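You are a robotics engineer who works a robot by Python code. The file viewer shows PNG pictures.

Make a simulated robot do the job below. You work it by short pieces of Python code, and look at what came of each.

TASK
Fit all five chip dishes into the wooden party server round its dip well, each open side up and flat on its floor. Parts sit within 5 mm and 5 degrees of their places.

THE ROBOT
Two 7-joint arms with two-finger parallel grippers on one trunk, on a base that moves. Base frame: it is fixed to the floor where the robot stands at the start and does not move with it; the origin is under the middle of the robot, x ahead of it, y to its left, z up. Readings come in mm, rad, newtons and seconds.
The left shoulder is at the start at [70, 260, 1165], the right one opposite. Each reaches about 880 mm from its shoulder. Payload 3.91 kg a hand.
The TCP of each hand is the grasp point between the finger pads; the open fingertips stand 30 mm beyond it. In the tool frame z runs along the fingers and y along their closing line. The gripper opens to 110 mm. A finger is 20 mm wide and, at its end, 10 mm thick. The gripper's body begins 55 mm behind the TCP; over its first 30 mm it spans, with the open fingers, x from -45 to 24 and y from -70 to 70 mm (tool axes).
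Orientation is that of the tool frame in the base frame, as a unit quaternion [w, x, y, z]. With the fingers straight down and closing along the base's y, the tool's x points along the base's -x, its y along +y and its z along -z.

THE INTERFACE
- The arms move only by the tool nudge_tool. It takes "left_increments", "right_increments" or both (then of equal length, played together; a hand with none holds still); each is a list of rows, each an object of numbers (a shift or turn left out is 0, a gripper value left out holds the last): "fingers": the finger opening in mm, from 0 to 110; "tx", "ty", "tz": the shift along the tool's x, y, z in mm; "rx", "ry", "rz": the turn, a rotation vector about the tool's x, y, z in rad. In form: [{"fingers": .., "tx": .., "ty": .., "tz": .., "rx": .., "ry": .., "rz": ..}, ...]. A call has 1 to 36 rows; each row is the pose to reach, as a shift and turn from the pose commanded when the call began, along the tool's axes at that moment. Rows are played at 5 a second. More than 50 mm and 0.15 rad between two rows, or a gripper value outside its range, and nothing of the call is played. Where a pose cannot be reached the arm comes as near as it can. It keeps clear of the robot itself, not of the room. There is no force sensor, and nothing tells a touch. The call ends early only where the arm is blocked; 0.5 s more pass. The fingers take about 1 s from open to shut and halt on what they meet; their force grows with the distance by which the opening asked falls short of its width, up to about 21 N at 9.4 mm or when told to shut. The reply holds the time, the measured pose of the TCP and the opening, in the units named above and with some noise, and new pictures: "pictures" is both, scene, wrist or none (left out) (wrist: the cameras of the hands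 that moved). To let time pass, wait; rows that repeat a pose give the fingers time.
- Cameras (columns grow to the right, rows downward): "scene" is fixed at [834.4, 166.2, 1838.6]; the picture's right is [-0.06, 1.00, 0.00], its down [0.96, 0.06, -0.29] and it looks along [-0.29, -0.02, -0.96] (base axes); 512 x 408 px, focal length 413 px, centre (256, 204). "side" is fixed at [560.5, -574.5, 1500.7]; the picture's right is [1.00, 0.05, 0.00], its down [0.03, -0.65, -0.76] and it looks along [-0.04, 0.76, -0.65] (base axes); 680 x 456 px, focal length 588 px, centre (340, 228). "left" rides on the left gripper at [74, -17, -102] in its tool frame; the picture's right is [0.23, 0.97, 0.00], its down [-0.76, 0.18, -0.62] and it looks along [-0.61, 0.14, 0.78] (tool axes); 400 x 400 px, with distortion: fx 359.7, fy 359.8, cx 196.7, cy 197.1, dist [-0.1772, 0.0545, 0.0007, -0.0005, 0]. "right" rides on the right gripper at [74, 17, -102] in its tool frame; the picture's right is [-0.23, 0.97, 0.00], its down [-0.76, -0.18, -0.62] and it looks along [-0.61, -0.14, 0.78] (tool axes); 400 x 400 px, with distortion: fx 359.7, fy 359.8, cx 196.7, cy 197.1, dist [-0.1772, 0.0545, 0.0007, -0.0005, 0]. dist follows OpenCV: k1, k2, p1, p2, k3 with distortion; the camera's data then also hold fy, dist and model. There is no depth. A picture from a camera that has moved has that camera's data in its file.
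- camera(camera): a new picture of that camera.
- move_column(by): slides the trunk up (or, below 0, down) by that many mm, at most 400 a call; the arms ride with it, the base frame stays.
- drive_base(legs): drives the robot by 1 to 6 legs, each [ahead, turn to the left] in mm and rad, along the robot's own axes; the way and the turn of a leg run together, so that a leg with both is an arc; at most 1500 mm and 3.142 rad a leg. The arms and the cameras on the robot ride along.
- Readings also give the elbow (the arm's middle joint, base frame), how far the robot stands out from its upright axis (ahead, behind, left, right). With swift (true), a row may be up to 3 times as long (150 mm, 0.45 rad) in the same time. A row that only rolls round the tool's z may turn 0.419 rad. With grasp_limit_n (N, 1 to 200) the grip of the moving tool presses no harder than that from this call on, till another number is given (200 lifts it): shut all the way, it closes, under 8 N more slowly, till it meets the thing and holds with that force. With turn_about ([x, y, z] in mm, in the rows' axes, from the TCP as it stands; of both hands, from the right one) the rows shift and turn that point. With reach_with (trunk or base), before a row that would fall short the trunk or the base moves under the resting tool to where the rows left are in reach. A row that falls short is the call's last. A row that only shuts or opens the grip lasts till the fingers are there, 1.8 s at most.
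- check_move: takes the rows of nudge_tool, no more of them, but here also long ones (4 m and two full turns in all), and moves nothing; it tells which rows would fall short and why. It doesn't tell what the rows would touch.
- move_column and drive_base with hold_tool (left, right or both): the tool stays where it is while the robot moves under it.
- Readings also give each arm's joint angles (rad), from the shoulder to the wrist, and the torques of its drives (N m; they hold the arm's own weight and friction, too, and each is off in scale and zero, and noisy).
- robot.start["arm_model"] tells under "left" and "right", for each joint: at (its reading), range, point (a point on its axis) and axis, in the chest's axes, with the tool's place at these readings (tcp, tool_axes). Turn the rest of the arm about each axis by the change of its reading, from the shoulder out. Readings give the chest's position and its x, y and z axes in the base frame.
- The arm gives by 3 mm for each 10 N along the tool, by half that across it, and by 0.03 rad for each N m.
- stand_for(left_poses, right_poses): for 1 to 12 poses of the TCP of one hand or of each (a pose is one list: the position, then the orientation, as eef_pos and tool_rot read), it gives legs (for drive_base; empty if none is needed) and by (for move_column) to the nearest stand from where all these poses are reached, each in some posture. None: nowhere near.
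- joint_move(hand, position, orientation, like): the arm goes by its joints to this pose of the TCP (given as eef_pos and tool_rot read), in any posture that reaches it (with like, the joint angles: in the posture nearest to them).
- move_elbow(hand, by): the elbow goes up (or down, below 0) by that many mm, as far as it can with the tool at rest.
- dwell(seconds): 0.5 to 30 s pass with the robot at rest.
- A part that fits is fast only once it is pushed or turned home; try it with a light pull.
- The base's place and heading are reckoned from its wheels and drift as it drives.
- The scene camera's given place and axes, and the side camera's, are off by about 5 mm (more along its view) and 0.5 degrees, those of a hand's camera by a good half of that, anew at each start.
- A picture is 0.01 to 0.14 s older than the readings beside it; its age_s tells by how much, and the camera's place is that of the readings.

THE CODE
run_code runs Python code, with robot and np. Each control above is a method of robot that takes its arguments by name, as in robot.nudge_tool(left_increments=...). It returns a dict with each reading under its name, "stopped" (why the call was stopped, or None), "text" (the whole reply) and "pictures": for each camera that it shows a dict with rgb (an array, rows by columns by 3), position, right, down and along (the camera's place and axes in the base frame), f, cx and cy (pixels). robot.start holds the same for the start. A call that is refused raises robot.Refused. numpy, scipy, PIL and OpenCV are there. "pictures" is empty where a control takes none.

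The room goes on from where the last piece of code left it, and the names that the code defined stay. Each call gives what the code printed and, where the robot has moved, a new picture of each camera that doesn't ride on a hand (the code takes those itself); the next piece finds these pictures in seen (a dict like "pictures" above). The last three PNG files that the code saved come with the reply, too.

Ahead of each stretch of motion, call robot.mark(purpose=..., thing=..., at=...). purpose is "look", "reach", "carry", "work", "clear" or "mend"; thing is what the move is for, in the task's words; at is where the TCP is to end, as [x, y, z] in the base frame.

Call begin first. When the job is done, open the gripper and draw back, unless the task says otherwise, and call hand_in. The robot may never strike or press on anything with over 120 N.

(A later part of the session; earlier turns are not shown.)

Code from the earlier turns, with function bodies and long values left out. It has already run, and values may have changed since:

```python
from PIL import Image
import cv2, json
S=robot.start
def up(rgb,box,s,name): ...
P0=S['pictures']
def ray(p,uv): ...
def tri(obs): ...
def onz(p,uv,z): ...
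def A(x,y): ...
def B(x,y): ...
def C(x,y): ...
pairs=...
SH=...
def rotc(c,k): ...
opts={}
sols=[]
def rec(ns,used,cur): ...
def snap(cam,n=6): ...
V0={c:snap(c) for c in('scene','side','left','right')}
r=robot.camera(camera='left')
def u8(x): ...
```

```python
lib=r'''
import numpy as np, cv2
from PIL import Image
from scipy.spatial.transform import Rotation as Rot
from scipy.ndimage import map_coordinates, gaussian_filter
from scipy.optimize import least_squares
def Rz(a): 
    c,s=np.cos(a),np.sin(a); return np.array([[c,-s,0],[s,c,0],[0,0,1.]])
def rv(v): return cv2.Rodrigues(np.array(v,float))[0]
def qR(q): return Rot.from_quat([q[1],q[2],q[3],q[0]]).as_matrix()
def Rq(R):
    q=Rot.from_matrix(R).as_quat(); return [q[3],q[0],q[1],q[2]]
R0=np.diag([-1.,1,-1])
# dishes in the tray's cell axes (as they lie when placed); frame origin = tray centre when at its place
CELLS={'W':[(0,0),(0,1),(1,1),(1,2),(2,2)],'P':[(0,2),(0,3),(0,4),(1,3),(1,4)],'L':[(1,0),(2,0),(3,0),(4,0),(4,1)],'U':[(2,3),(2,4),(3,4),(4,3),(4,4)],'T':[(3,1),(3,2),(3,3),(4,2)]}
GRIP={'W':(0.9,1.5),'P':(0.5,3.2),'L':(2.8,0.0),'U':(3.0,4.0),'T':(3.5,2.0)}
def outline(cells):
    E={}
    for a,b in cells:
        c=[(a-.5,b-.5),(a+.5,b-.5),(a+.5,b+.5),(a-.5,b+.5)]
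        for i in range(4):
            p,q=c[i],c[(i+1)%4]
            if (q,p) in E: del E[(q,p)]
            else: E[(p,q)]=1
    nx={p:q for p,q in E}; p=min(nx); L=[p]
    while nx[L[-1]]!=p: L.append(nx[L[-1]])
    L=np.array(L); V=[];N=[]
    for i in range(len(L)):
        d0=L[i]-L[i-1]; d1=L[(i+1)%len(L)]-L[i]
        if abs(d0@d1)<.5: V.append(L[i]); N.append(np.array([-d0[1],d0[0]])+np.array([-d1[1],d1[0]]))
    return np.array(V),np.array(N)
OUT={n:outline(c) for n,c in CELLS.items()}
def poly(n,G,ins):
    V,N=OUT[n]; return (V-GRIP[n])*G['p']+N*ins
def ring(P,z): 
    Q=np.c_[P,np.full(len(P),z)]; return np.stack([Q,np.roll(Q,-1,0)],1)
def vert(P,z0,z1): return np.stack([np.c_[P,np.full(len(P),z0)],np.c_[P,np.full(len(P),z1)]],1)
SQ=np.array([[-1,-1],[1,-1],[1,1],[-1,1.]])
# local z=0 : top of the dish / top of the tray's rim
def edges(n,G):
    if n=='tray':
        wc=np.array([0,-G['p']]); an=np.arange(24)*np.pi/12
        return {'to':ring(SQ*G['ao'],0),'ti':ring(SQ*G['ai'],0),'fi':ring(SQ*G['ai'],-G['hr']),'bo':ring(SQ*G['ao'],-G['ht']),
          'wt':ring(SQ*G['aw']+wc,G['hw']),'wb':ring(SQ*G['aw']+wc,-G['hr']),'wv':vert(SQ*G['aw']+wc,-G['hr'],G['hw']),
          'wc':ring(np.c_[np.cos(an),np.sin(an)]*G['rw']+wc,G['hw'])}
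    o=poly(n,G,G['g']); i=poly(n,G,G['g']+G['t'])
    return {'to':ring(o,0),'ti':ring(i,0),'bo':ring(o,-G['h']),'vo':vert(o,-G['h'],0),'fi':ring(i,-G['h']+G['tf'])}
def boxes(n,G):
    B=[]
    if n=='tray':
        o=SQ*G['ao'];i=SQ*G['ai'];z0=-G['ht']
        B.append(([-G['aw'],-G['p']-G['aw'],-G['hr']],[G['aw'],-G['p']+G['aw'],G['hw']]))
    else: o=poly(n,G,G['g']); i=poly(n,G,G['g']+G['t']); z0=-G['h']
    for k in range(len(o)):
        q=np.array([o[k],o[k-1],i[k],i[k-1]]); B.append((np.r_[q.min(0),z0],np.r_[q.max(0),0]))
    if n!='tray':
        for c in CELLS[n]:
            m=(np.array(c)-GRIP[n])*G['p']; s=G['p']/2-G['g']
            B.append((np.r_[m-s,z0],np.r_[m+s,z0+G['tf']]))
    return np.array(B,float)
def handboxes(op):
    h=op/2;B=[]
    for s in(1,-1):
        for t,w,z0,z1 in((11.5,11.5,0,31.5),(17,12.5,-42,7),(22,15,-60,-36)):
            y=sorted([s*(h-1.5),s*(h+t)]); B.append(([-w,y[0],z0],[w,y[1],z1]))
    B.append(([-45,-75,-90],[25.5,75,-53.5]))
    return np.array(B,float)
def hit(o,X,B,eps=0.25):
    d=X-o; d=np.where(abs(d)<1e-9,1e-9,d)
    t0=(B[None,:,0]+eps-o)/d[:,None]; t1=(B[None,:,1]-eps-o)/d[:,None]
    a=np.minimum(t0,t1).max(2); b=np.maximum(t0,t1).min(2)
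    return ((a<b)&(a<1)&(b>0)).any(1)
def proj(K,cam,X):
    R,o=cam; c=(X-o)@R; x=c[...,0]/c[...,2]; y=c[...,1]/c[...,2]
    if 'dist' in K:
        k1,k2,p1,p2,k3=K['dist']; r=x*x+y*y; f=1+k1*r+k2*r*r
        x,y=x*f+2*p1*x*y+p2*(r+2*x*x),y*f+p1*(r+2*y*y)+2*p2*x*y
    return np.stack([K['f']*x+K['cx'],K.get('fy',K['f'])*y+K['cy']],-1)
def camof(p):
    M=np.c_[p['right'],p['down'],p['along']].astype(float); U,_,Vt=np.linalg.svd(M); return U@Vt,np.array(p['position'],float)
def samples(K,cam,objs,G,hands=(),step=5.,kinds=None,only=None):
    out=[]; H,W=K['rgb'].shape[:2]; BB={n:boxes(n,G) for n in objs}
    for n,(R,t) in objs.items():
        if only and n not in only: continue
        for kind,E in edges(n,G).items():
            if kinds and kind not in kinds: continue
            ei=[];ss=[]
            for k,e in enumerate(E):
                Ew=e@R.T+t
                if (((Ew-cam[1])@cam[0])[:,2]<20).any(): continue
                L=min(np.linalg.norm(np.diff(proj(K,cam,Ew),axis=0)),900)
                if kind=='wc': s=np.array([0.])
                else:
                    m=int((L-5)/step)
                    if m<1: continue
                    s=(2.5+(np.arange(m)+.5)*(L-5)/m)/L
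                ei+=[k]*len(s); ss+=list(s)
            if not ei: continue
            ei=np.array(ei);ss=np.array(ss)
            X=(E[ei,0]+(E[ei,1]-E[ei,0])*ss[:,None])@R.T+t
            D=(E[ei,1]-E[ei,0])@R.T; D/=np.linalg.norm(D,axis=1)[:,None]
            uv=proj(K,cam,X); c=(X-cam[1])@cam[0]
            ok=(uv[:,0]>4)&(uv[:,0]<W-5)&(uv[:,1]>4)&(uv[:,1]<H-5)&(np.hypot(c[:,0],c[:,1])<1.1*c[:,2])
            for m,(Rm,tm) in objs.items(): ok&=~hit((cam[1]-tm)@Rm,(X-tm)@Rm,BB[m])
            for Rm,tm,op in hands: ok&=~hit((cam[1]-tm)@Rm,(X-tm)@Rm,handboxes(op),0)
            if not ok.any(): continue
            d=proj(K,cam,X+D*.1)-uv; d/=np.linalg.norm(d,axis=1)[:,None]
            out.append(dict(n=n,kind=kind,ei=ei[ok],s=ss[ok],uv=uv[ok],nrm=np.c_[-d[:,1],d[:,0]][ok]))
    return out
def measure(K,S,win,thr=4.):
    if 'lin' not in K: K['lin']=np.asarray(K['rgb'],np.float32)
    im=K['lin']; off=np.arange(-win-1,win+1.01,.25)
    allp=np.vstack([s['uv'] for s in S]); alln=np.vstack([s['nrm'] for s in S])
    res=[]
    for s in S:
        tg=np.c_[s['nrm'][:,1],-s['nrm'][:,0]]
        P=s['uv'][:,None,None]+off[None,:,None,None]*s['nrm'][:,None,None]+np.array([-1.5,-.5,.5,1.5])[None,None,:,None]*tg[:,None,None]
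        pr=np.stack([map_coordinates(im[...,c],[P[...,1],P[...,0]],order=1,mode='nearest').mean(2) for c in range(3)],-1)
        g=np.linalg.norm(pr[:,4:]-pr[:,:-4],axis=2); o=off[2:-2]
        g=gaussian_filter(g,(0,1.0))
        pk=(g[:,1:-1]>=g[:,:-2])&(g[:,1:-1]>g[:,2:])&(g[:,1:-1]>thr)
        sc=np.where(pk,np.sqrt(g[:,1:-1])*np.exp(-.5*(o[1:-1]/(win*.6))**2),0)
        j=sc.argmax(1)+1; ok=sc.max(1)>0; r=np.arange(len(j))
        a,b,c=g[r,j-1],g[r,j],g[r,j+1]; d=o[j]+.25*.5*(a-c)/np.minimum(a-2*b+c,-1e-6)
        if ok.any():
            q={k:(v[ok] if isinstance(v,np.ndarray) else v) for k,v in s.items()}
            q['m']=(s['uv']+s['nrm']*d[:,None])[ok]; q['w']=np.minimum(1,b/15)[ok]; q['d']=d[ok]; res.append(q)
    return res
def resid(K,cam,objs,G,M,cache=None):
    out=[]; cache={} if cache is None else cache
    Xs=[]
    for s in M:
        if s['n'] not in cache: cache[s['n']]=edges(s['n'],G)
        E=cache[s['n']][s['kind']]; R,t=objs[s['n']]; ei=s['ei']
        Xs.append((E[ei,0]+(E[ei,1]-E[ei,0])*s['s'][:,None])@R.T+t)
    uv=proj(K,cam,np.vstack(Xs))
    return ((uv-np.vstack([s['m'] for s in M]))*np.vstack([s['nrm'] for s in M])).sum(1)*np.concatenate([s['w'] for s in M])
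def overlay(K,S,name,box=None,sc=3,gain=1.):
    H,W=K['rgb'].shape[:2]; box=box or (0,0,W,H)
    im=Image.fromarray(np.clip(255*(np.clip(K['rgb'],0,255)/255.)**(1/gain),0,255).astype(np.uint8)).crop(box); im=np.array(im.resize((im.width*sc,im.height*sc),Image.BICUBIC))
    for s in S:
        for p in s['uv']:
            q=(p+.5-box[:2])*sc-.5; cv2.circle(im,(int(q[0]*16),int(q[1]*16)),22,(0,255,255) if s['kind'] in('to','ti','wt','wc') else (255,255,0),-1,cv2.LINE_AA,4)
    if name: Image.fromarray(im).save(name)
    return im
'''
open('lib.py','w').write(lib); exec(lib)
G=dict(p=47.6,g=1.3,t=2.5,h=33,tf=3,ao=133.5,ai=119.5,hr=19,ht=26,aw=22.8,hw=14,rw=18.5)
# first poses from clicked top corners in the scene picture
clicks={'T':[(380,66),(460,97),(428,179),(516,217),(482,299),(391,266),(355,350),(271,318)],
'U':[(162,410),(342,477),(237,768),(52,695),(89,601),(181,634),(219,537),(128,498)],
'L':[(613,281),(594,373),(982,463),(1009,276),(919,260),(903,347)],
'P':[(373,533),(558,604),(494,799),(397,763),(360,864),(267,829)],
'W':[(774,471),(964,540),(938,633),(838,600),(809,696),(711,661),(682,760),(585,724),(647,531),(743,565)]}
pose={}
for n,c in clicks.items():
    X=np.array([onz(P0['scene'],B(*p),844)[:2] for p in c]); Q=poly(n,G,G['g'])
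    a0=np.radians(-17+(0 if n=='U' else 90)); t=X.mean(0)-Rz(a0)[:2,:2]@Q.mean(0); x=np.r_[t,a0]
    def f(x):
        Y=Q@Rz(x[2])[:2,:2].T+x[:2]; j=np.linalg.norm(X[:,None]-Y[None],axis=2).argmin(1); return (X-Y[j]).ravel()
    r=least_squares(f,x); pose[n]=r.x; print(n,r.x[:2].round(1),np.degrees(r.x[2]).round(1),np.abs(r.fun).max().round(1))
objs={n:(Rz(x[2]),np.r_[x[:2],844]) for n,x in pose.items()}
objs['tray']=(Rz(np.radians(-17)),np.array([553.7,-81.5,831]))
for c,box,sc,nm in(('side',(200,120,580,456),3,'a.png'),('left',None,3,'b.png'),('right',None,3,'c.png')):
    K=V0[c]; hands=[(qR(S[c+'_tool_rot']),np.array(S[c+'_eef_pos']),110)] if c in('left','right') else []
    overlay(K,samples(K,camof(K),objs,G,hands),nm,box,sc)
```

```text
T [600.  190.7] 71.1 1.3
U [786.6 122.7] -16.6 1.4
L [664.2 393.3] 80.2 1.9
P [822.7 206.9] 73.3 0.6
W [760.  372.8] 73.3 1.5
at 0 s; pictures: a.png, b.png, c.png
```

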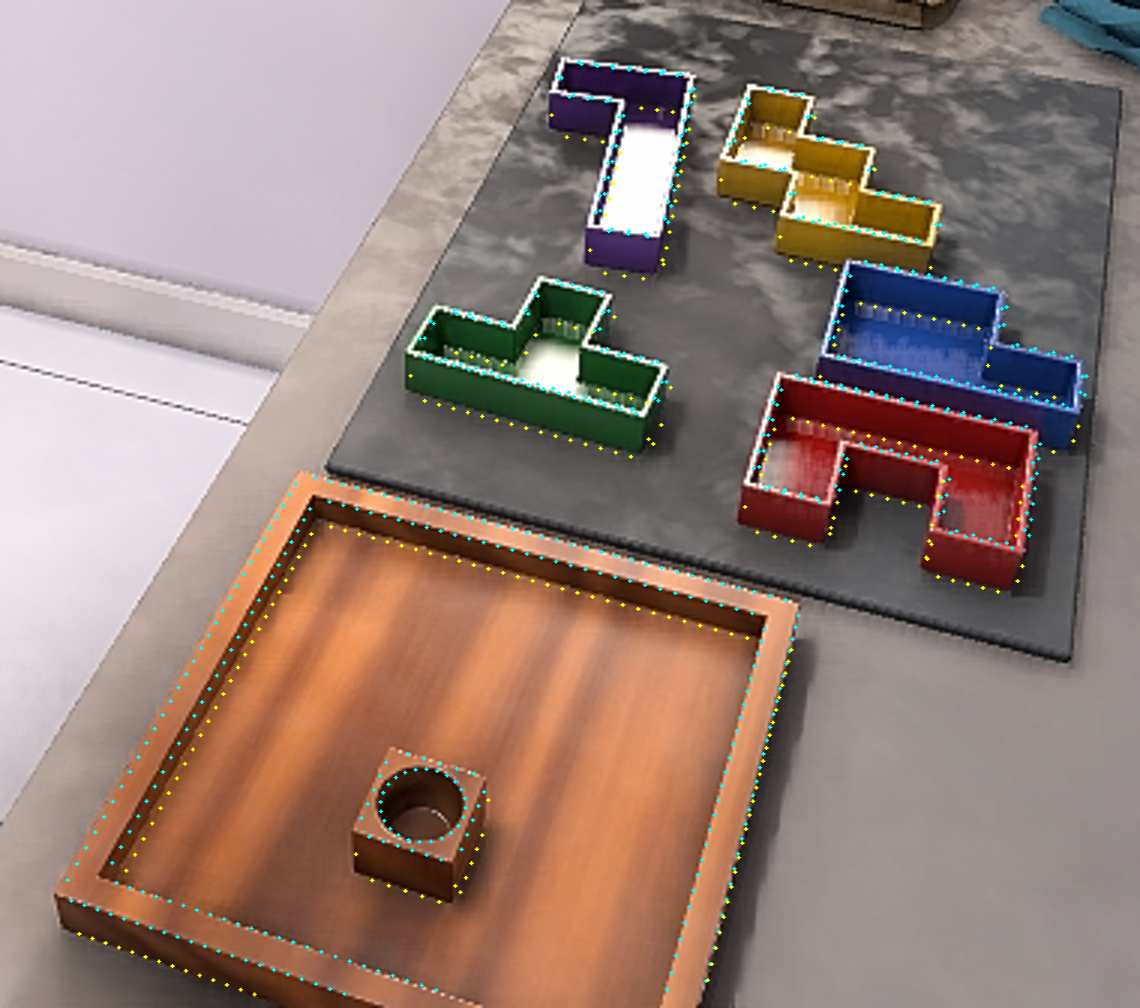

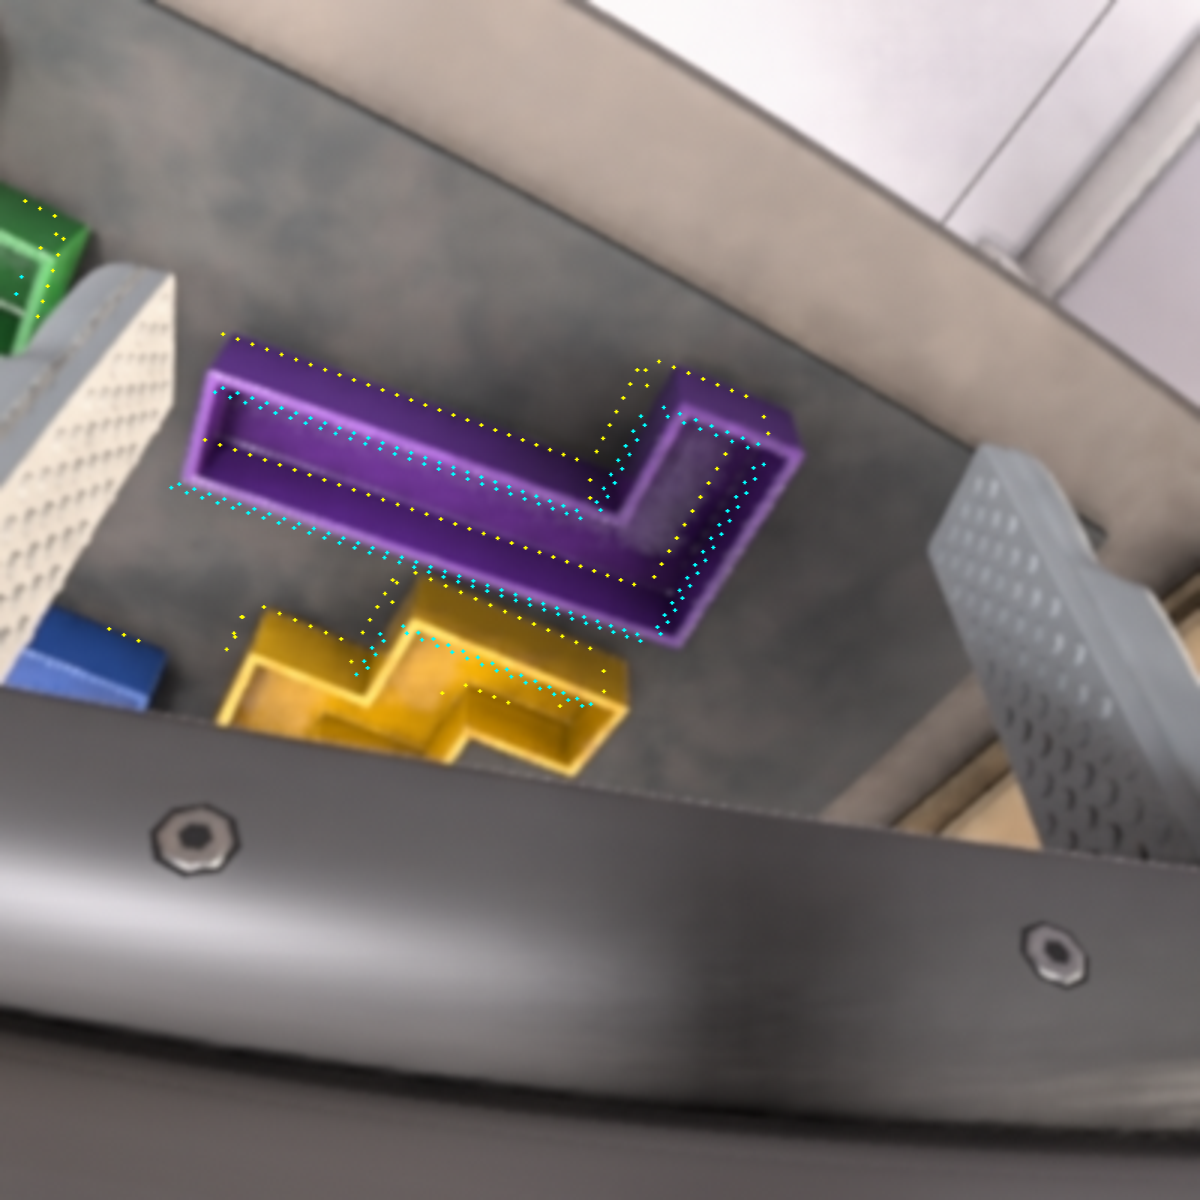

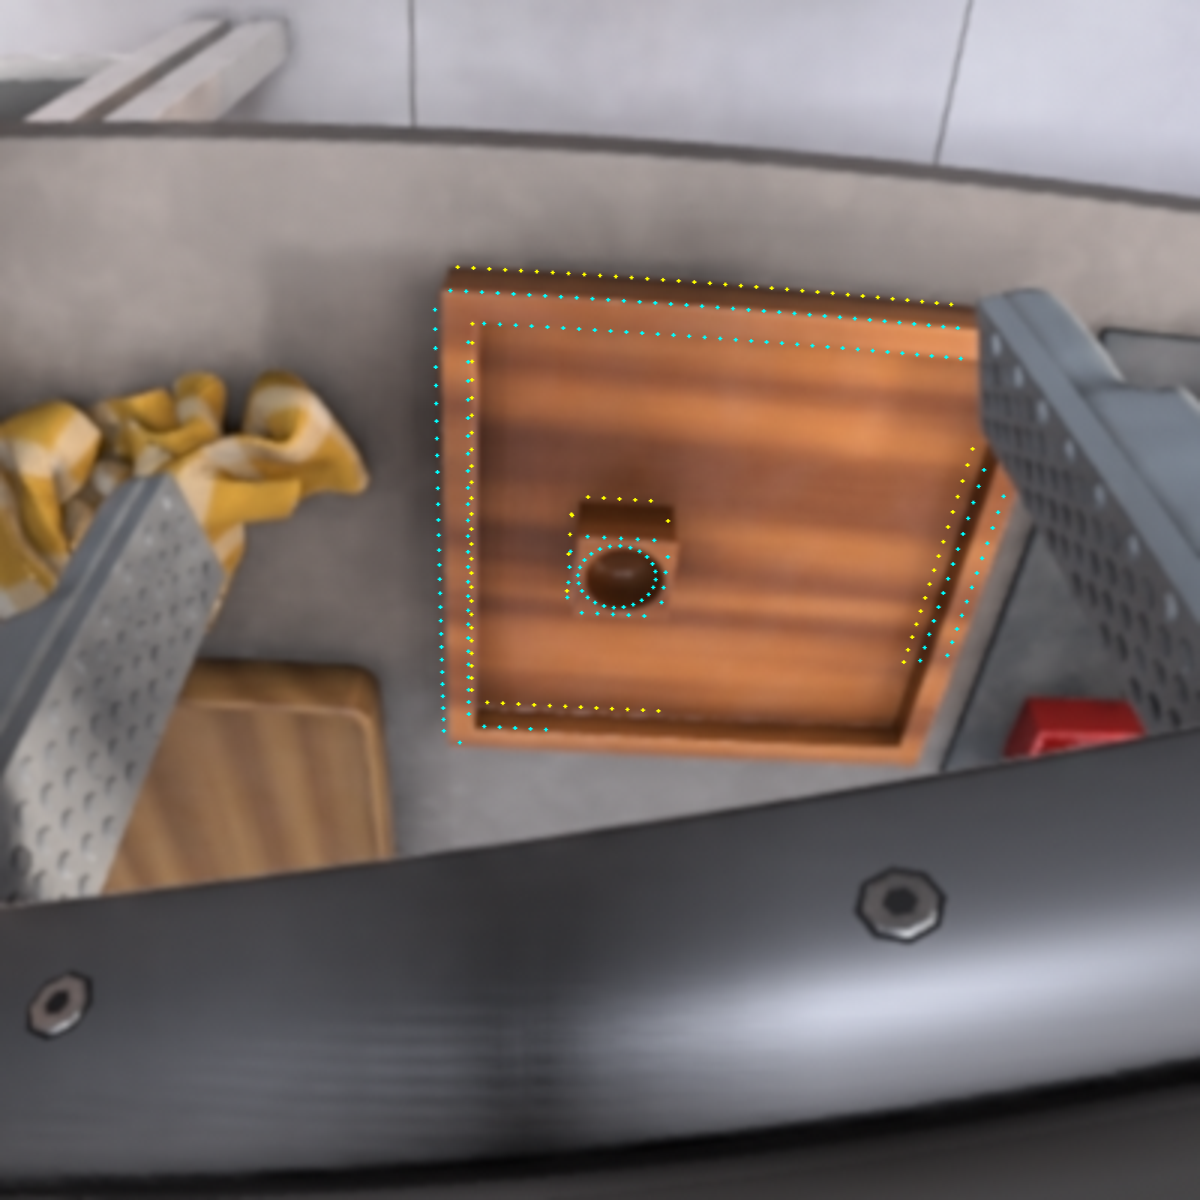

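```python
lib2=r'''
def handboxes(op):
    h=op/2;B=[]
    for s in(1,-1):
        for t,w,z0,z1 in((11.5,11.5,0,31.5),(17,12.5,-42,7),(22,15,-60,-36)):
            y=sorted([s*(h-1.5),s*(h+t)]); B.append(([-w,y[0],z0],[w,y[1],z1]))
    return np.array(B,float)
def bodymask(c,S):
    out=[]
    for s in S:
        u,v=s['uv'].T
        ok=v<222+.15*u if c=='left' else (v<297-.15*u if c=='right' else u>-1)
        if ok.any(): out.append({k:(x[ok] if isinstance(x,np.ndarray) else x) for k,x in s.items()})
    return out
PAR={}
def par(k,v,sig): PAR[k]=dict(v=np.array(v,float).ravel().copy(),m=np.array(v,float).ravel().copy(),s=np.ones(np.size(v))*sig)
def val(k): return PAR[k]['v']
def geo(): return {k[2:]:PAR[k]['v'][0] for k in PAR if k.startswith('G.')}
def handpose(V):
    R,t=V['hand']; d=val('h.'+V['id']); R=rv(d[3:])@R; t=t+d[:3]
    b=val('base.%d'%V['ep']); c=np.array([200.,0,0]); Q=Rz(b[2])
    return Q@R,Q@(t-c)+c+np.r_[b[:2],b[3]]
def campose(V):
    d=val('cam.'+V['cam'])
    if V['cam'] in('scene','side'): R,o=camof(V['K']); return R@rv(d[3:]),o+R@d[:3]
    Rh,th=handpose(V); R,o=MOUNT[V['cam']]
    return Rh@R@rv(d[3:]),th+Rh@(o+R@d[:3])
def objpose(key,G,V=None):
    x=val(key); ty=key.split('.')[0]
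    if ty=='tray': return Rz(x[2]),np.r_[x[:2],val('z.tray')]
    if ty=='mat': return Rz(x[2]),np.r_[x[:2],val('z.mat')]
    if ty=='in':
        R,t=objpose(V['objs']['tray'],G); n=key.split('.')[1]
        return R@Rz(x[2]),t+R@np.r_[(np.array(GRIP[n])-2)*G['p']+x[:2],G['h']-G['hr']]
    if ty=='held':
        R,t=handpose(V); return R@rv(x[3:])@HELD0[key],t+R@x[:3]
HELD0={}
def objsof(V,G): return {n:objpose(k,G,V) for n,k in V['objs'].items()}
def vsamples(V,**kw):
    G=geo(); hands=[(*handpose(V),V['op'])] if 'hand' in V else []
    if V['cam'] in('scene','side'): kw.setdefault('step',3.)
    S=bodymask(V['cam'],samples(V['K'],campose(V),objsof(V,G),G,hands,**kw))
    if V['cam'] in('scene','side') and 'hand' in V:
        R,t=handpose(V); B=np.array([[[-110,-110,-500],[110,110,-50]]],float); o=campose(V)[1]; out=[]
        for s in S:
            d=np.c_[(s['uv']-[V['K']['cx'],V['K']['cy']])/V['K']['f'],np.ones(len(s['uv']))]@campose(V)[0].T
            X=o+d*((830-o[2])/d[:,2])[:,None]; ok=~hit((o-t)@R,(X-t)@R,B)
            if ok.any(): out.append({k:(x[ok] if isinstance(x,np.ndarray) else x) for k,x in s.items()})
        S=out
    return S
def coarse(V,S,rad):
    im=gaussian_filter(np.asarray(V['K']['rgb'],np.float32),(1,1,0)); gy,gx=np.gradient(im,axis=(0,1))
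    uv=np.vstack([s['uv'] for s in S]); n=np.vstack([s['nrm'] for s in S]); best=(-1,)
    H,W=im.shape[:2]
    for dx in range(-rad,rad+1):
        for dy in range(-rad,rad+1):
            x=np.clip(np.round(uv[:,0]+dx).astype(int),0,W-1); y=np.clip(np.round(uv[:,1]+dy).astype(int),0,H-1)
            sc=np.sqrt(np.linalg.norm(gx[y,x]*n[:,:1]+gy[y,x]*n[:,1:],axis=1)).sum()
            if sc>best[0]: best=(sc,dx,dy)
    return np.array(best[1:],float)
WK={'to':1,'ti':1,'bo':.5,'vo':.5,'fi':.3,'wt':1,'wb':.4,'wv':.5,'wc':1}
def vmeasure(V,win,rad=0,**kw):
    S=vsamples(V,**kw)
    if not S: V['M']=[];return
    if rad:
        sh=coarse(V,S,rad); print(V['id'],'shift',sh)
        for s in S: s['uv']=s['uv']+sh
    M=measure(V['K'],S,win)
    for s in M: s['w']=s['w']*WK[s['kind']]*V.get('w',1)
    V['M']=M
    V['sg']=np.concatenate([s['w']*(0 if s['n']=='tray' else {'to':1,'ti':-1}.get(s['kind'],0)) for s in M]) if M else None
def vres(V,G=None,cache=None):
    G=G or geo()
    return resid(V['K'],campose(V),objsof(V,G),G,V['M'],cache)+V['sg']*val('bias.'+V['cam'])[0]
def vkeys(V):
    k=[a for a in PAR if a[:2] in('G.','z.')]+['cam.'+V['cam'],'bias.'+V['cam']]+list(V['objs'].values())
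    if 'hand' in V: k+=['h.'+V['id'],'base.%d'%V['ep']]
    return k
def solve(views,free=None,it=4,sig=.8,c=.5):
    views=[V for V in views if V.get('M')]
    keys=sorted({k for V in views for k in vkeys(V) if free is None or any(k.startswith(f) for f in free)})
    ix={};n=0
    for k in keys: ix[k]=n; n+=len(val(k))
    for _ in range(it):
        H=np.zeros((n,n));g=np.zeros(n)
        for k in keys:
            p=PAR[k]; i=np.arange(len(p['v']))+ix[k]; H[i,i]+=1/p['s']**2; g[i]+=(p['v']-p['m'])/p['s']**2
        for V in views:
            G=geo();cache={}; r=vres(V,G,cache); J=[];I=[]
            for k in dict.fromkeys(vkeys(V)):
                if k not in ix: continue
                v=val(k)
                for j in range(len(v)):
                    v[j]+=1e-4; J.append(((vres(V) if k[:2]=='G.' else vres(V,G,cache))-r)/1e-4); v[j]-=1e-4; I.append(ix[k]+j)
            J=np.array(J); w=1/(1+(r/c)**2)/sig**2
            H[np.ix_(I,I)]+=(J*w)@J.T; g[I]+=(J*w)@r
        d=-np.linalg.solve(H,g)
        for k in keys: PAR[k]['v']+=d[ix[k]:ix[k]+len(val(k))]
    sd=np.sqrt(np.diag(np.linalg.inv(H)))
    for k in keys: PAR[k]['sd']=sd[ix[k]:ix[k]+len(val(k))]
def show(*pre):
    for k in PAR:
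        if any(k.startswith(p) for p in pre): print(k,np.round(val(k),4 if k[:2] not in('G.','z.') else 2).tolist(),'+-',np.round(PAR[k].get('sd',0),3).tolist())
def stats(views):
    for V in views:
        if V.get('M'): r=vres(V); print(V['id'],len(r),'med|r| %.2f'%np.median(abs(r)),end='; ')
    print()
'''
open('lib2.py','w').write(lib2); exec(lib2)
MOUNT={}
for c in('left','right'):
    R,o=camof(P0[c]); Rh=qR(S[c+'_tool_rot']); th=np.array(S[c+'_eef_pos'])
    print(c,(Rh.T@R).T.round(4),((o-th)@Rh).round(2))
    MOUNT[c]=(Rh.T@R,(o-th)@Rh)
G.update(h=31,hr=17)
for k,v in G.items(): par('G.'+k,v,3 if k not in('g','t','tf') else 1)
for c in('scene','side'): par('cam.'+c,np.zeros(6),np.array([4,4,7,.008,.008,.008])); par('bias.'+c,0,.7)
for c in('left','right'): par('cam.'+c,np.zeros(6),np.array([2.5,2.5,4,.006,.006,.006])); par('bias.'+c,0,.3)
par('z.tray',831,20);par('z.mat',844,20);par('tray.0',[553.7,-81.5,np.radians(-17)],np.array([30,30,.3]))
for n in pose: par('mat.'+n,pose[n],np.array([30,30,.3]))
par('base.0',np.zeros(4),1e-5)
OBJ={n:'mat.'+n for n in pose}; OBJ['tray']='tray.0'
VIEWS=[]
for c in V0:
    V=dict(id=c+'0',cam=c,K=V0[c],objs=dict(OBJ),ep=0)
    if c in('left','right'):
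        V['hand']=(qR(S[c+'_tool_rot']),np.array(S[c+'_eef_pos']));V['op']=110; par('h.'+V['id'],np.zeros(6),np.array([.6,.6,.6,.002,.002,.002]))
    else: V['w']=.6
    VIEWS.append(V)
for V in VIEWS: vmeasure(V,2.5,rad=14 if 'hand' in V else 2)
solve(VIEWS,c=1.5);stats(VIEWS)
for win in(2.5,2,1.5,1.5):
    for V in VIEWS: vmeasure(V,win)
    solve(VIEWS);stats(VIEWS)
show('')
overlay(VIEWS[1]['K'],vsamples(VIEWS[1]),'a.png',(200,120,580,456));overlay(VIEWS[2]['K'],vsamples(VIEWS[2]),'b.png');overlay(VIEWS[3]['K'],vsamples(VIEWS[3]),'c.png');
```

```text
left [[ 0.228   0.9737 -0.0012]
 [-0.7621  0.1777 -0.6227]
 [-0.606   0.1429  0.7825]] [  74.1   -16.81 -103.07]
right [[-0.2265  0.974   0.    ]
 [-0.7623 -0.1773 -0.6225]
 [-0.6063 -0.1411  0.7826]] [  73.    18.3 -101.5]
scene0 shift [0. 1.]
side0 shift [-1.  0.]
left0 shift [ 9. -2.]
right0 shift [3. 0.]
scene0 1252 med|r| 0.11; side0 1524 med|r| 0.11; left0 348 med|r| 0.16; right0 372 med|r| 0.14; 
scene0 1259 med|r| 0.08; side0 1531 med|r| 0.11; left0 406 med|r| 0.15; right0 371 med|r| 0.13; 
scene0 1280 med|r| 0.08; side0 1535 med|r| 0.11; left0 411 med|r| 0.11; right0 373 med|r| 0.13; 
scene0 1259 med|r| 0.07; side0 1542 med|r| 0.09; left0 409 med|r| 0.09; right0 377 med|r| 0.12; 
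scene0 1253 med|r| 0.06; side0 1543 med|r| 0.07; left0 404 med|r| 0.08; right0 378 med|r| 0.12; 
G.p [47.98] +- [0.248]
G.g [2.42] +- [0.198]
G.t [0.49] +- [0.355]
G.h [27.72] +- [0.488]
G.tf [2.56] +- [0.629]
G.ao [134.11] +- [0.646]
G.ai [120.1] +- [0.581]
G.hr [16.81] +- [0.761]
G.ht [26.25] +- [0.862]
G.aw [23.06] +- [0.263]
G.hw [14.17] +- [0.401]
G.rw [18.6] +- [0.234]
cam.scene [1.3698, -0.5933, -1.6022, 0.0013, 0.003, -0.0002] +- [3.003, 3.343, 3.873, 0.003, 0.003, 0.003]
bias.scene [-0.1034] +- [0.093]
cam.side [-1.3161, 0.2984, 3.3521, 0.0011, 0.002, -0.0045] +- [2.659, 2.477, 3.798, 0.001, 0.002, 0.002]
bias.side [-0.0845] +- [0.094]
cam.left [-0.5924, 1.9258, -0.7659, 0.0044, -0.0006, -0.0018] +- [2.114, 1.964, 2.531, 0.003, 0.004, 0.003]
bias.left [-0.1822] +- [0.144]
cam.right [-0.8526, -1.1744, 1.6882, 0.0014, -0.0002, -0.0013] +- [2.019, 1.901, 2.393, 0.003, 0.003, 0.003]
bias.right [-0.0184] +- [0.257]
z.tray [830.57] +- [2.934]
z.mat [839.23] +- [2.904]
tray.0 [553.4815, -78.446, -0.2957] +- [2.039, 2.045, 0.003]
mat.T [598.9093, 196.329, 1.2345] +- [2.239, 1.933, 0.007]
mat.U [786.5853, 127.7907, -0.2892] +- [2.685, 2.034, 0.006]
mat.L [663.6322, 401.5224, 1.3935] +- [2.584, 2.416, 0.004]
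mat.P [823.0118, 212.6509, 1.2757] +- [2.879, 2.149, 0.007]
mat.W [759.9788, 379.7863, 1.2849] +- [2.86, 2.438, 0.005]
base.0 [0.0, -0.0, -0.0, 0.0] +- [0.0, 0.0, 0.0, 0.0]
h.left0 [0.0819, -0.0158, 0.0825, -0.0003, 0.0006, 0.0001] +- [0.594, 0.595, 0.595, 0.002, 0.002, 0.002]
h.right0 [-0.0397, -0.0412, -0.0718, -0.0, 0.0001, 0.0001] +- [0.594, 0.594, 0.595, 0.002, 0.002, 0.002]
at 0 s; pictures: a.png, b.png, c.png
```

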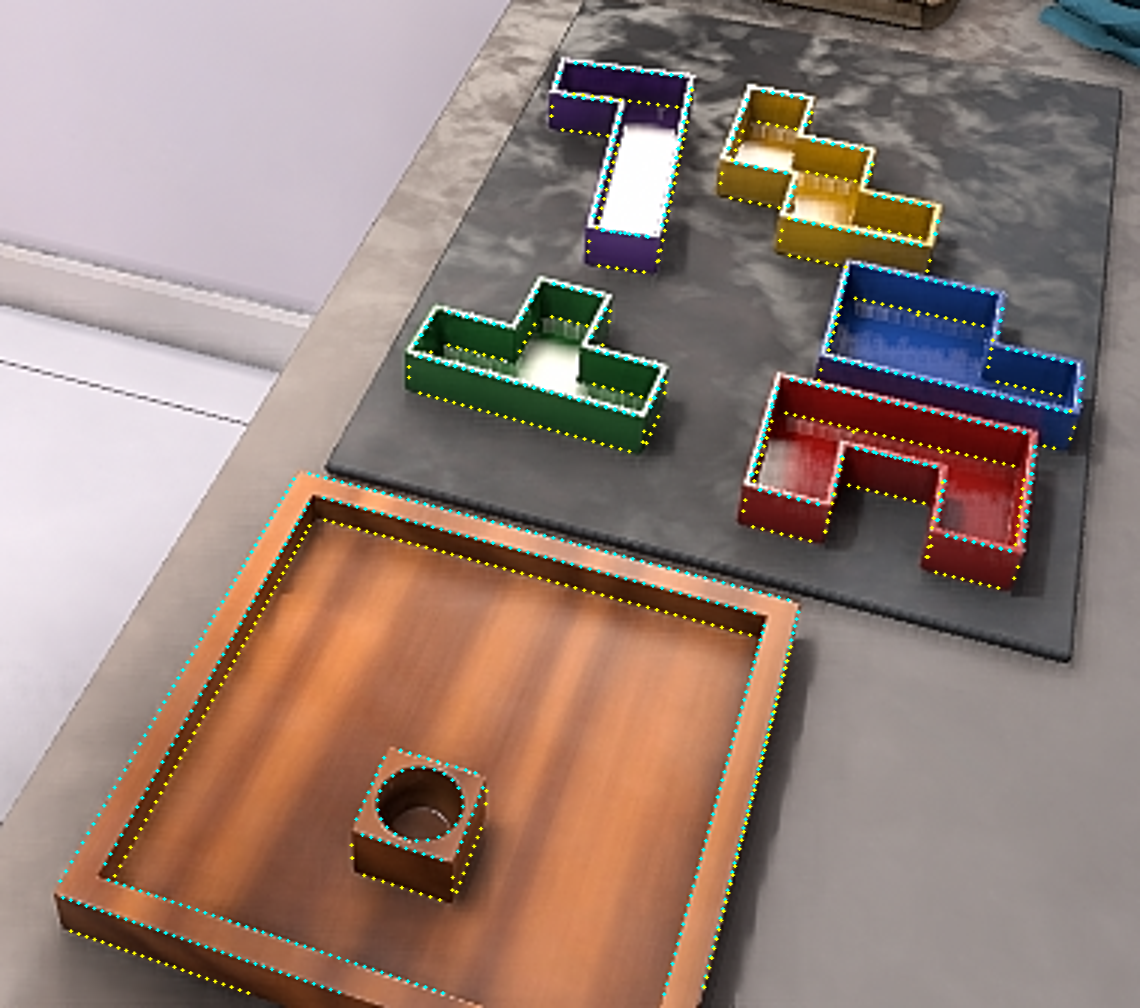

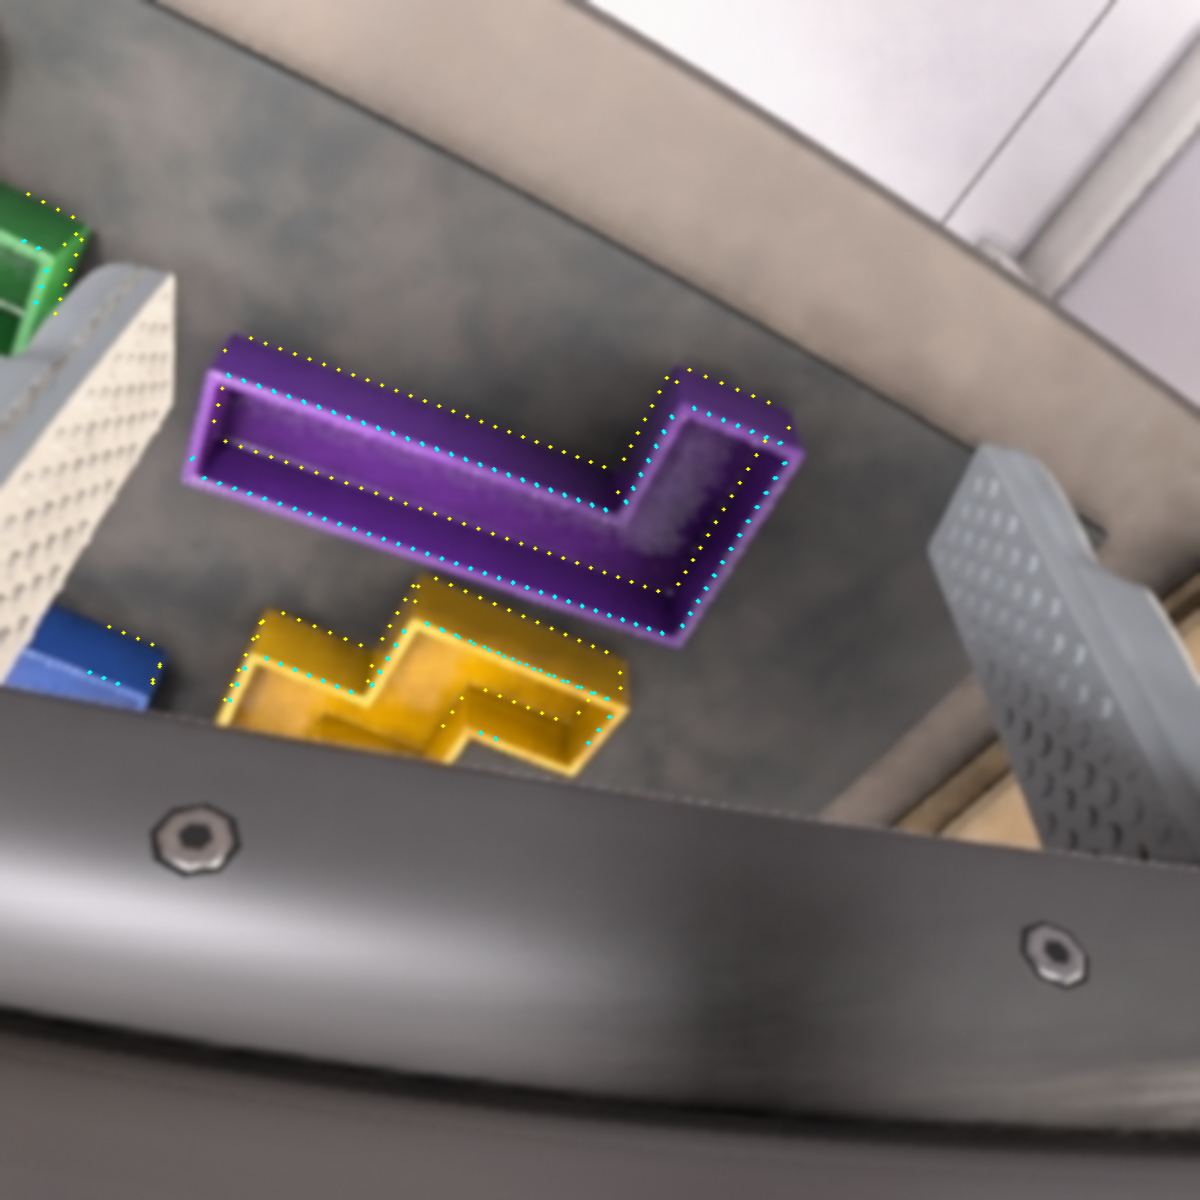

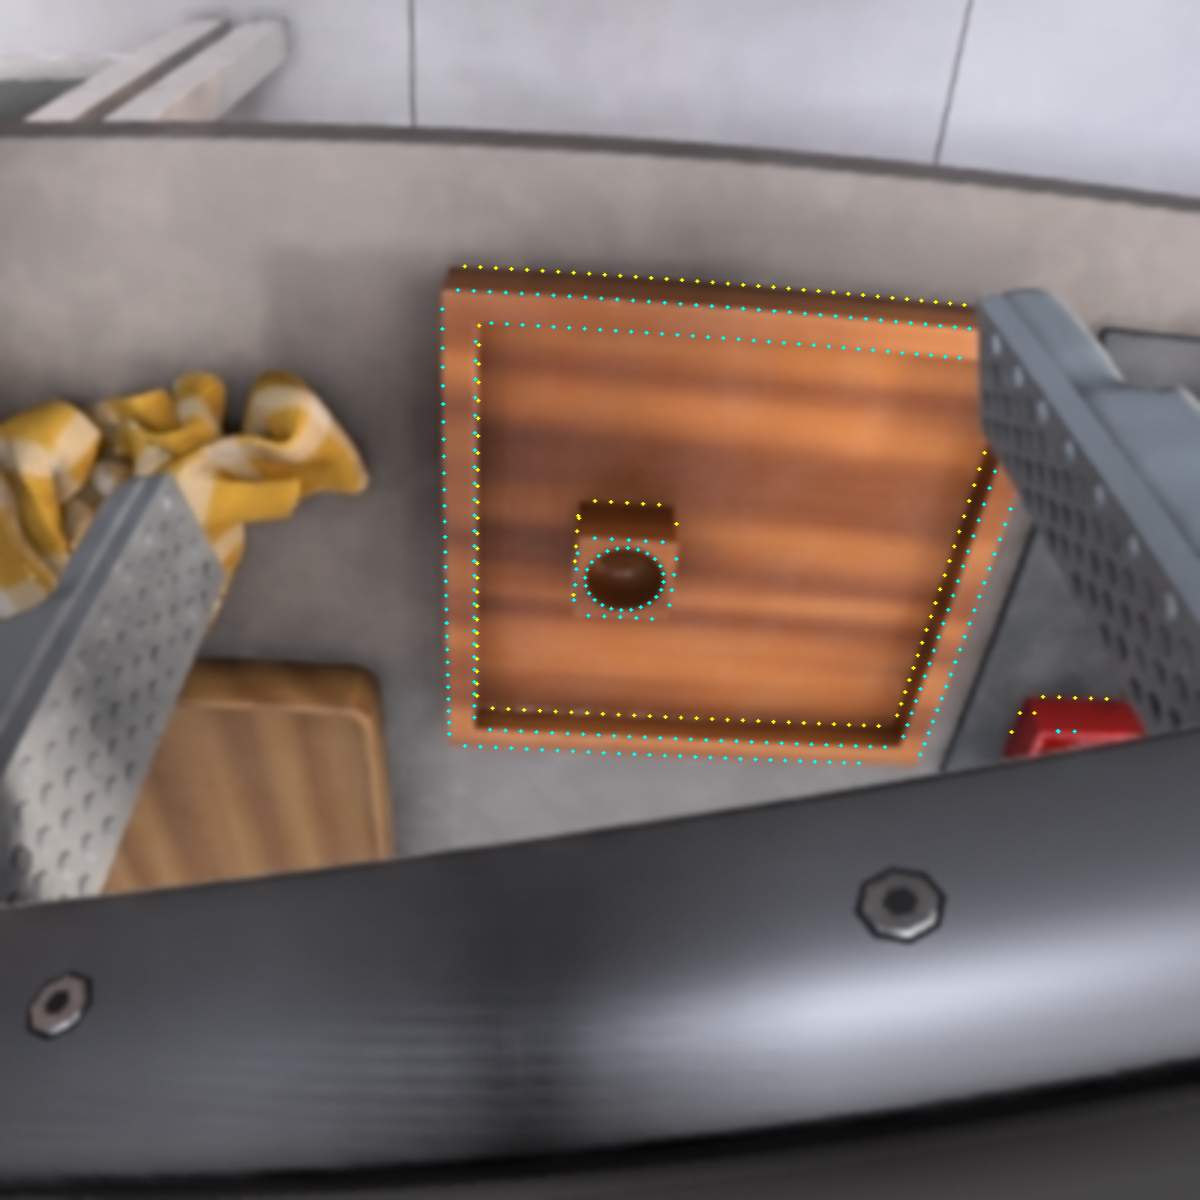

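```python
lib3=r'''
def measure(K,S,win,thr=4.):
    if 'lin' not in K: K['lin']=np.asarray(K['rgb'],np.float32)
    im=K['lin']; off=np.arange(-win-1,win+1.01,.25); res=[]
    for s in S:
        tg=np.c_[s['nrm'][:,1],-s['nrm'][:,0]]
        P=s['uv'][:,None,None]+off[None,:,None,None]*s['nrm'][:,None,None]+np.array([-1.5,-.5,.5,1.5])[None,None,:,None]*tg[:,None,None]
        pr=np.stack([map_coordinates(im[...,c],[P[...,1],P[...,0]],order=1,mode='nearest').mean(2) for c in range(3)],-1)
        dv=pr[:,4:]-pr[:,:-4]; g=np.linalg.norm(dv,axis=2); o=off[2:-2]
        g=gaussian_filter(g,(0,1.0))
        pk=(g[:,1:-1]>=g[:,:-2])&(g[:,1:-1]>g[:,2:])&(g[:,1:-1]>thr)
        if s['n']!='tray' and s['kind'] in('to','ti'):
            lum=dv.sum(2)[:,1:-1]     # normal points out of the dish
            if s['kind']=='ti': pk&=lum>0
            else: pk&=(lum<0)|(o[None,1:-1]>-.35*s['tw'][:,None])&s['sil'][:,None]&(s['tw'][:,None]>3)
        sc=np.where(pk,np.sqrt(g[:,1:-1])*np.exp(-.5*(o[1:-1]/(win*.6))**2),0)
        j=sc.argmax(1)+1; ok=sc.max(1)>0; r=np.arange(len(j))
        a,b,c=g[r,j-1],g[r,j],g[r,j+1]; d=o[j]+.25*.5*(a-c)/np.minimum(a-2*b+c,-1e-6)
        if ok.any():
            q={k:(v[ok] if isinstance(v,np.ndarray) else v) for k,v in s.items()}
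            q['m']=(s['uv']+s['nrm']*d[:,None])[ok]; q['w']=np.minimum(1,b/15)[ok]; q['d']=d[ok]; res.append(q)
    return res
def vmeasure(V,win,rad=0,**kw):
    S=vsamples(V,**kw)
    if not S: V['M']=[];return
    G=geo();O=objsof(V,G);cam=campose(V)
    for s in S:
        if s['n']!='tray' and s['kind'] in('to','ti'):
            E=edges(s['n'],G)[s['kind']][s['ei']]; R,t=O[s['n']]; D=E[:,1]-E[:,0]; X=(E[:,0]+D*s['s'][:,None])@R.T+t
            N=np.c_[D[:,1],-D[:,0],D[:,2]*0]; N=N/np.linalg.norm(N,axis=1)[:,None]@R.T
            s['tw']=((proj(V['K'],cam,X+N*G['t'])-s['uv'])*s['nrm']).sum(1); s['sil']=((cam[1]-X)*N).sum(1)<0
    if rad:
        sh=coarse(V,S,rad); print(V['id'],'shift',sh)
        for s in S: s['uv']=s['uv']+sh
    M=measure(V['K'],S,win)
    for s in M: s['w']=s['w']*WK[s['kind']]*V.get('w',1)
    V['M']=M
    V['sg']=np.concatenate([s['w']*(0 if s['n']=='tray' else {'to':1,'ti':-1}.get(s['kind'],0)) for s in M]) if M else None
'''
open('lib3.py','w').write(lib3); exec(lib3)
for k,v in dict(g=1.3,t=2.6,h=30).items(): PAR['G.'+k]['v'][:]=v
PAR['z.mat']['v'][:]=842
for win in(2.5,2.5,2,1.5,1.5):
    for V in VIEWS: vmeasure(V,win)
    solve(VIEWS);stats(VIEWS)
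print(VIEWS[2]['M'][0]['tw'][:5])
show('')
overlay(VIEWS[2]['K'],vsamples(VIEWS[2]),'a.png',(0,60,280,270),5)
V=VIEWS[2];Rh,th=handpose(V)
F=np.array([[x,y*(55+t),z] for y in(-1,1) for x in(-10,10) for t in(0,10) for z in(30,20,10,0,-10)])
uv=proj(V['K'],campose(V),F@Rh.T+th)
overlay(V['K'],[dict(uv=uv,kind='to')],'b.png',(0,60,110,230),7);overlay(V['K'],[dict(uv=uv,kind='to')],'c.png',(290,130,400,300),7);
```

```text
scene0 1274 med|r| 0.07; side0 1510 med|r| 0.06; left0 410 med|r| 0.07; right0 376 med|r| 0.12; 
scene0 1261 med|r| 0.07; side0 1505 med|r| 0.06; left0 404 med|r| 0.07; right0 375 med|r| 0.12; 
scene0 1262 med|r| 0.06; side0 1506 med|r| 0.06; left0 402 med|r| 0.07; right0 374 med|r| 0.12; 
scene0 1236 med|r| 0.06; side0 1504 med|r| 0.06; left0 401 med|r| 0.07; right0 374 med|r| 0.12; 
scene0 1237 med|r| 0.06; side0 1504 med|r| 0.06; left0 402 med|r| 0.07; right0 371 med|r| 0.12; 
[3.05400709 3.08587664 3.11819953 2.68441162 2.6894827 ]
G.p [47.89] +- [0.244]
G.g [1.33] +- [0.187]
G.t [2.87] +- [0.34]
G.h [28.64] +- [0.481]
G.tf [2.55] +- [0.625]
G.ao [134.33] +- [0.646]
G.ai [120.31] +- [0.582]
G.hr [16.86] +- [0.765]
G.ht [26.28] +- [0.87]
G.aw [23.11] +- [0.263]
G.hw [14.06] +- [0.401]
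G.rw [18.64] +- [0.235]
cam.scene [1.2278, -0.2698, -4.7351, 0.0003, 0.0041, 0.0008] +- [3.009, 3.342, 3.873, 0.003, 0.003, 0.003]
bias.scene [0.1736] +- [0.091]
cam.side [-0.6865, -0.6126, 2.1454, 0.0012, 0.0027, -0.0045] +- [2.665, 2.475, 3.799, 0.001, 0.002, 0.002]
bias.side [0.1942] +- [0.092]
cam.left [-1.1301, 0.2042, -0.2275, -0.0003, -0.0027, -0.0025] +- [2.111, 1.956, 2.507, 0.003, 0.004, 0.003]
bias.left [0.6414] +- [0.141]
cam.right [-0.015, -0.5854, 1.406, 0.0007, -0.0002, -0.0008] +- [2.019, 1.897, 2.393, 0.003, 0.003, 0.003]
bias.right [0.0342] +- [0.289]
z.tray [830.95] +- [2.926]
z.mat [842.96] +- [2.874]
tray.0 [554.6995, -77.8305, -0.2963] +- [2.038, 2.042, 0.003]
mat.T [599.2251, 195.9283, 1.2355] +- [2.233, 1.919, 0.007]
mat.U [786.5135, 127.516, -0.2908] +- [2.673, 2.03, 0.006]
mat.L [664.065, 400.9468, 1.3909] +- [2.577, 2.395, 0.004]
mat.P [822.7896, 212.1754, 1.2765] +- [2.864, 2.143, 0.007]
mat.W [760.0816, 379.5408, 1.2825] +- [2.848, 2.425, 0.005]
base.0 [0.0, -0.0, -0.0, -0.0] +- [0.0, 0.0, 0.0, 0.0]
h.left0 [0.0207, -0.062, 0.0114, -0.0003, -0.0001, 0.0001] +- [0.594, 0.595, 0.595, 0.002, 0.002, 0.002]
h.right0 [-0.0067, 0.0007, -0.0457, -0.0001, 0.0, 0.0001] +- [0.594, 0.594, 0.595, 0.002, 0.002, 0.002]
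at 0 s; pictures: a.png, b.png, c.png
```

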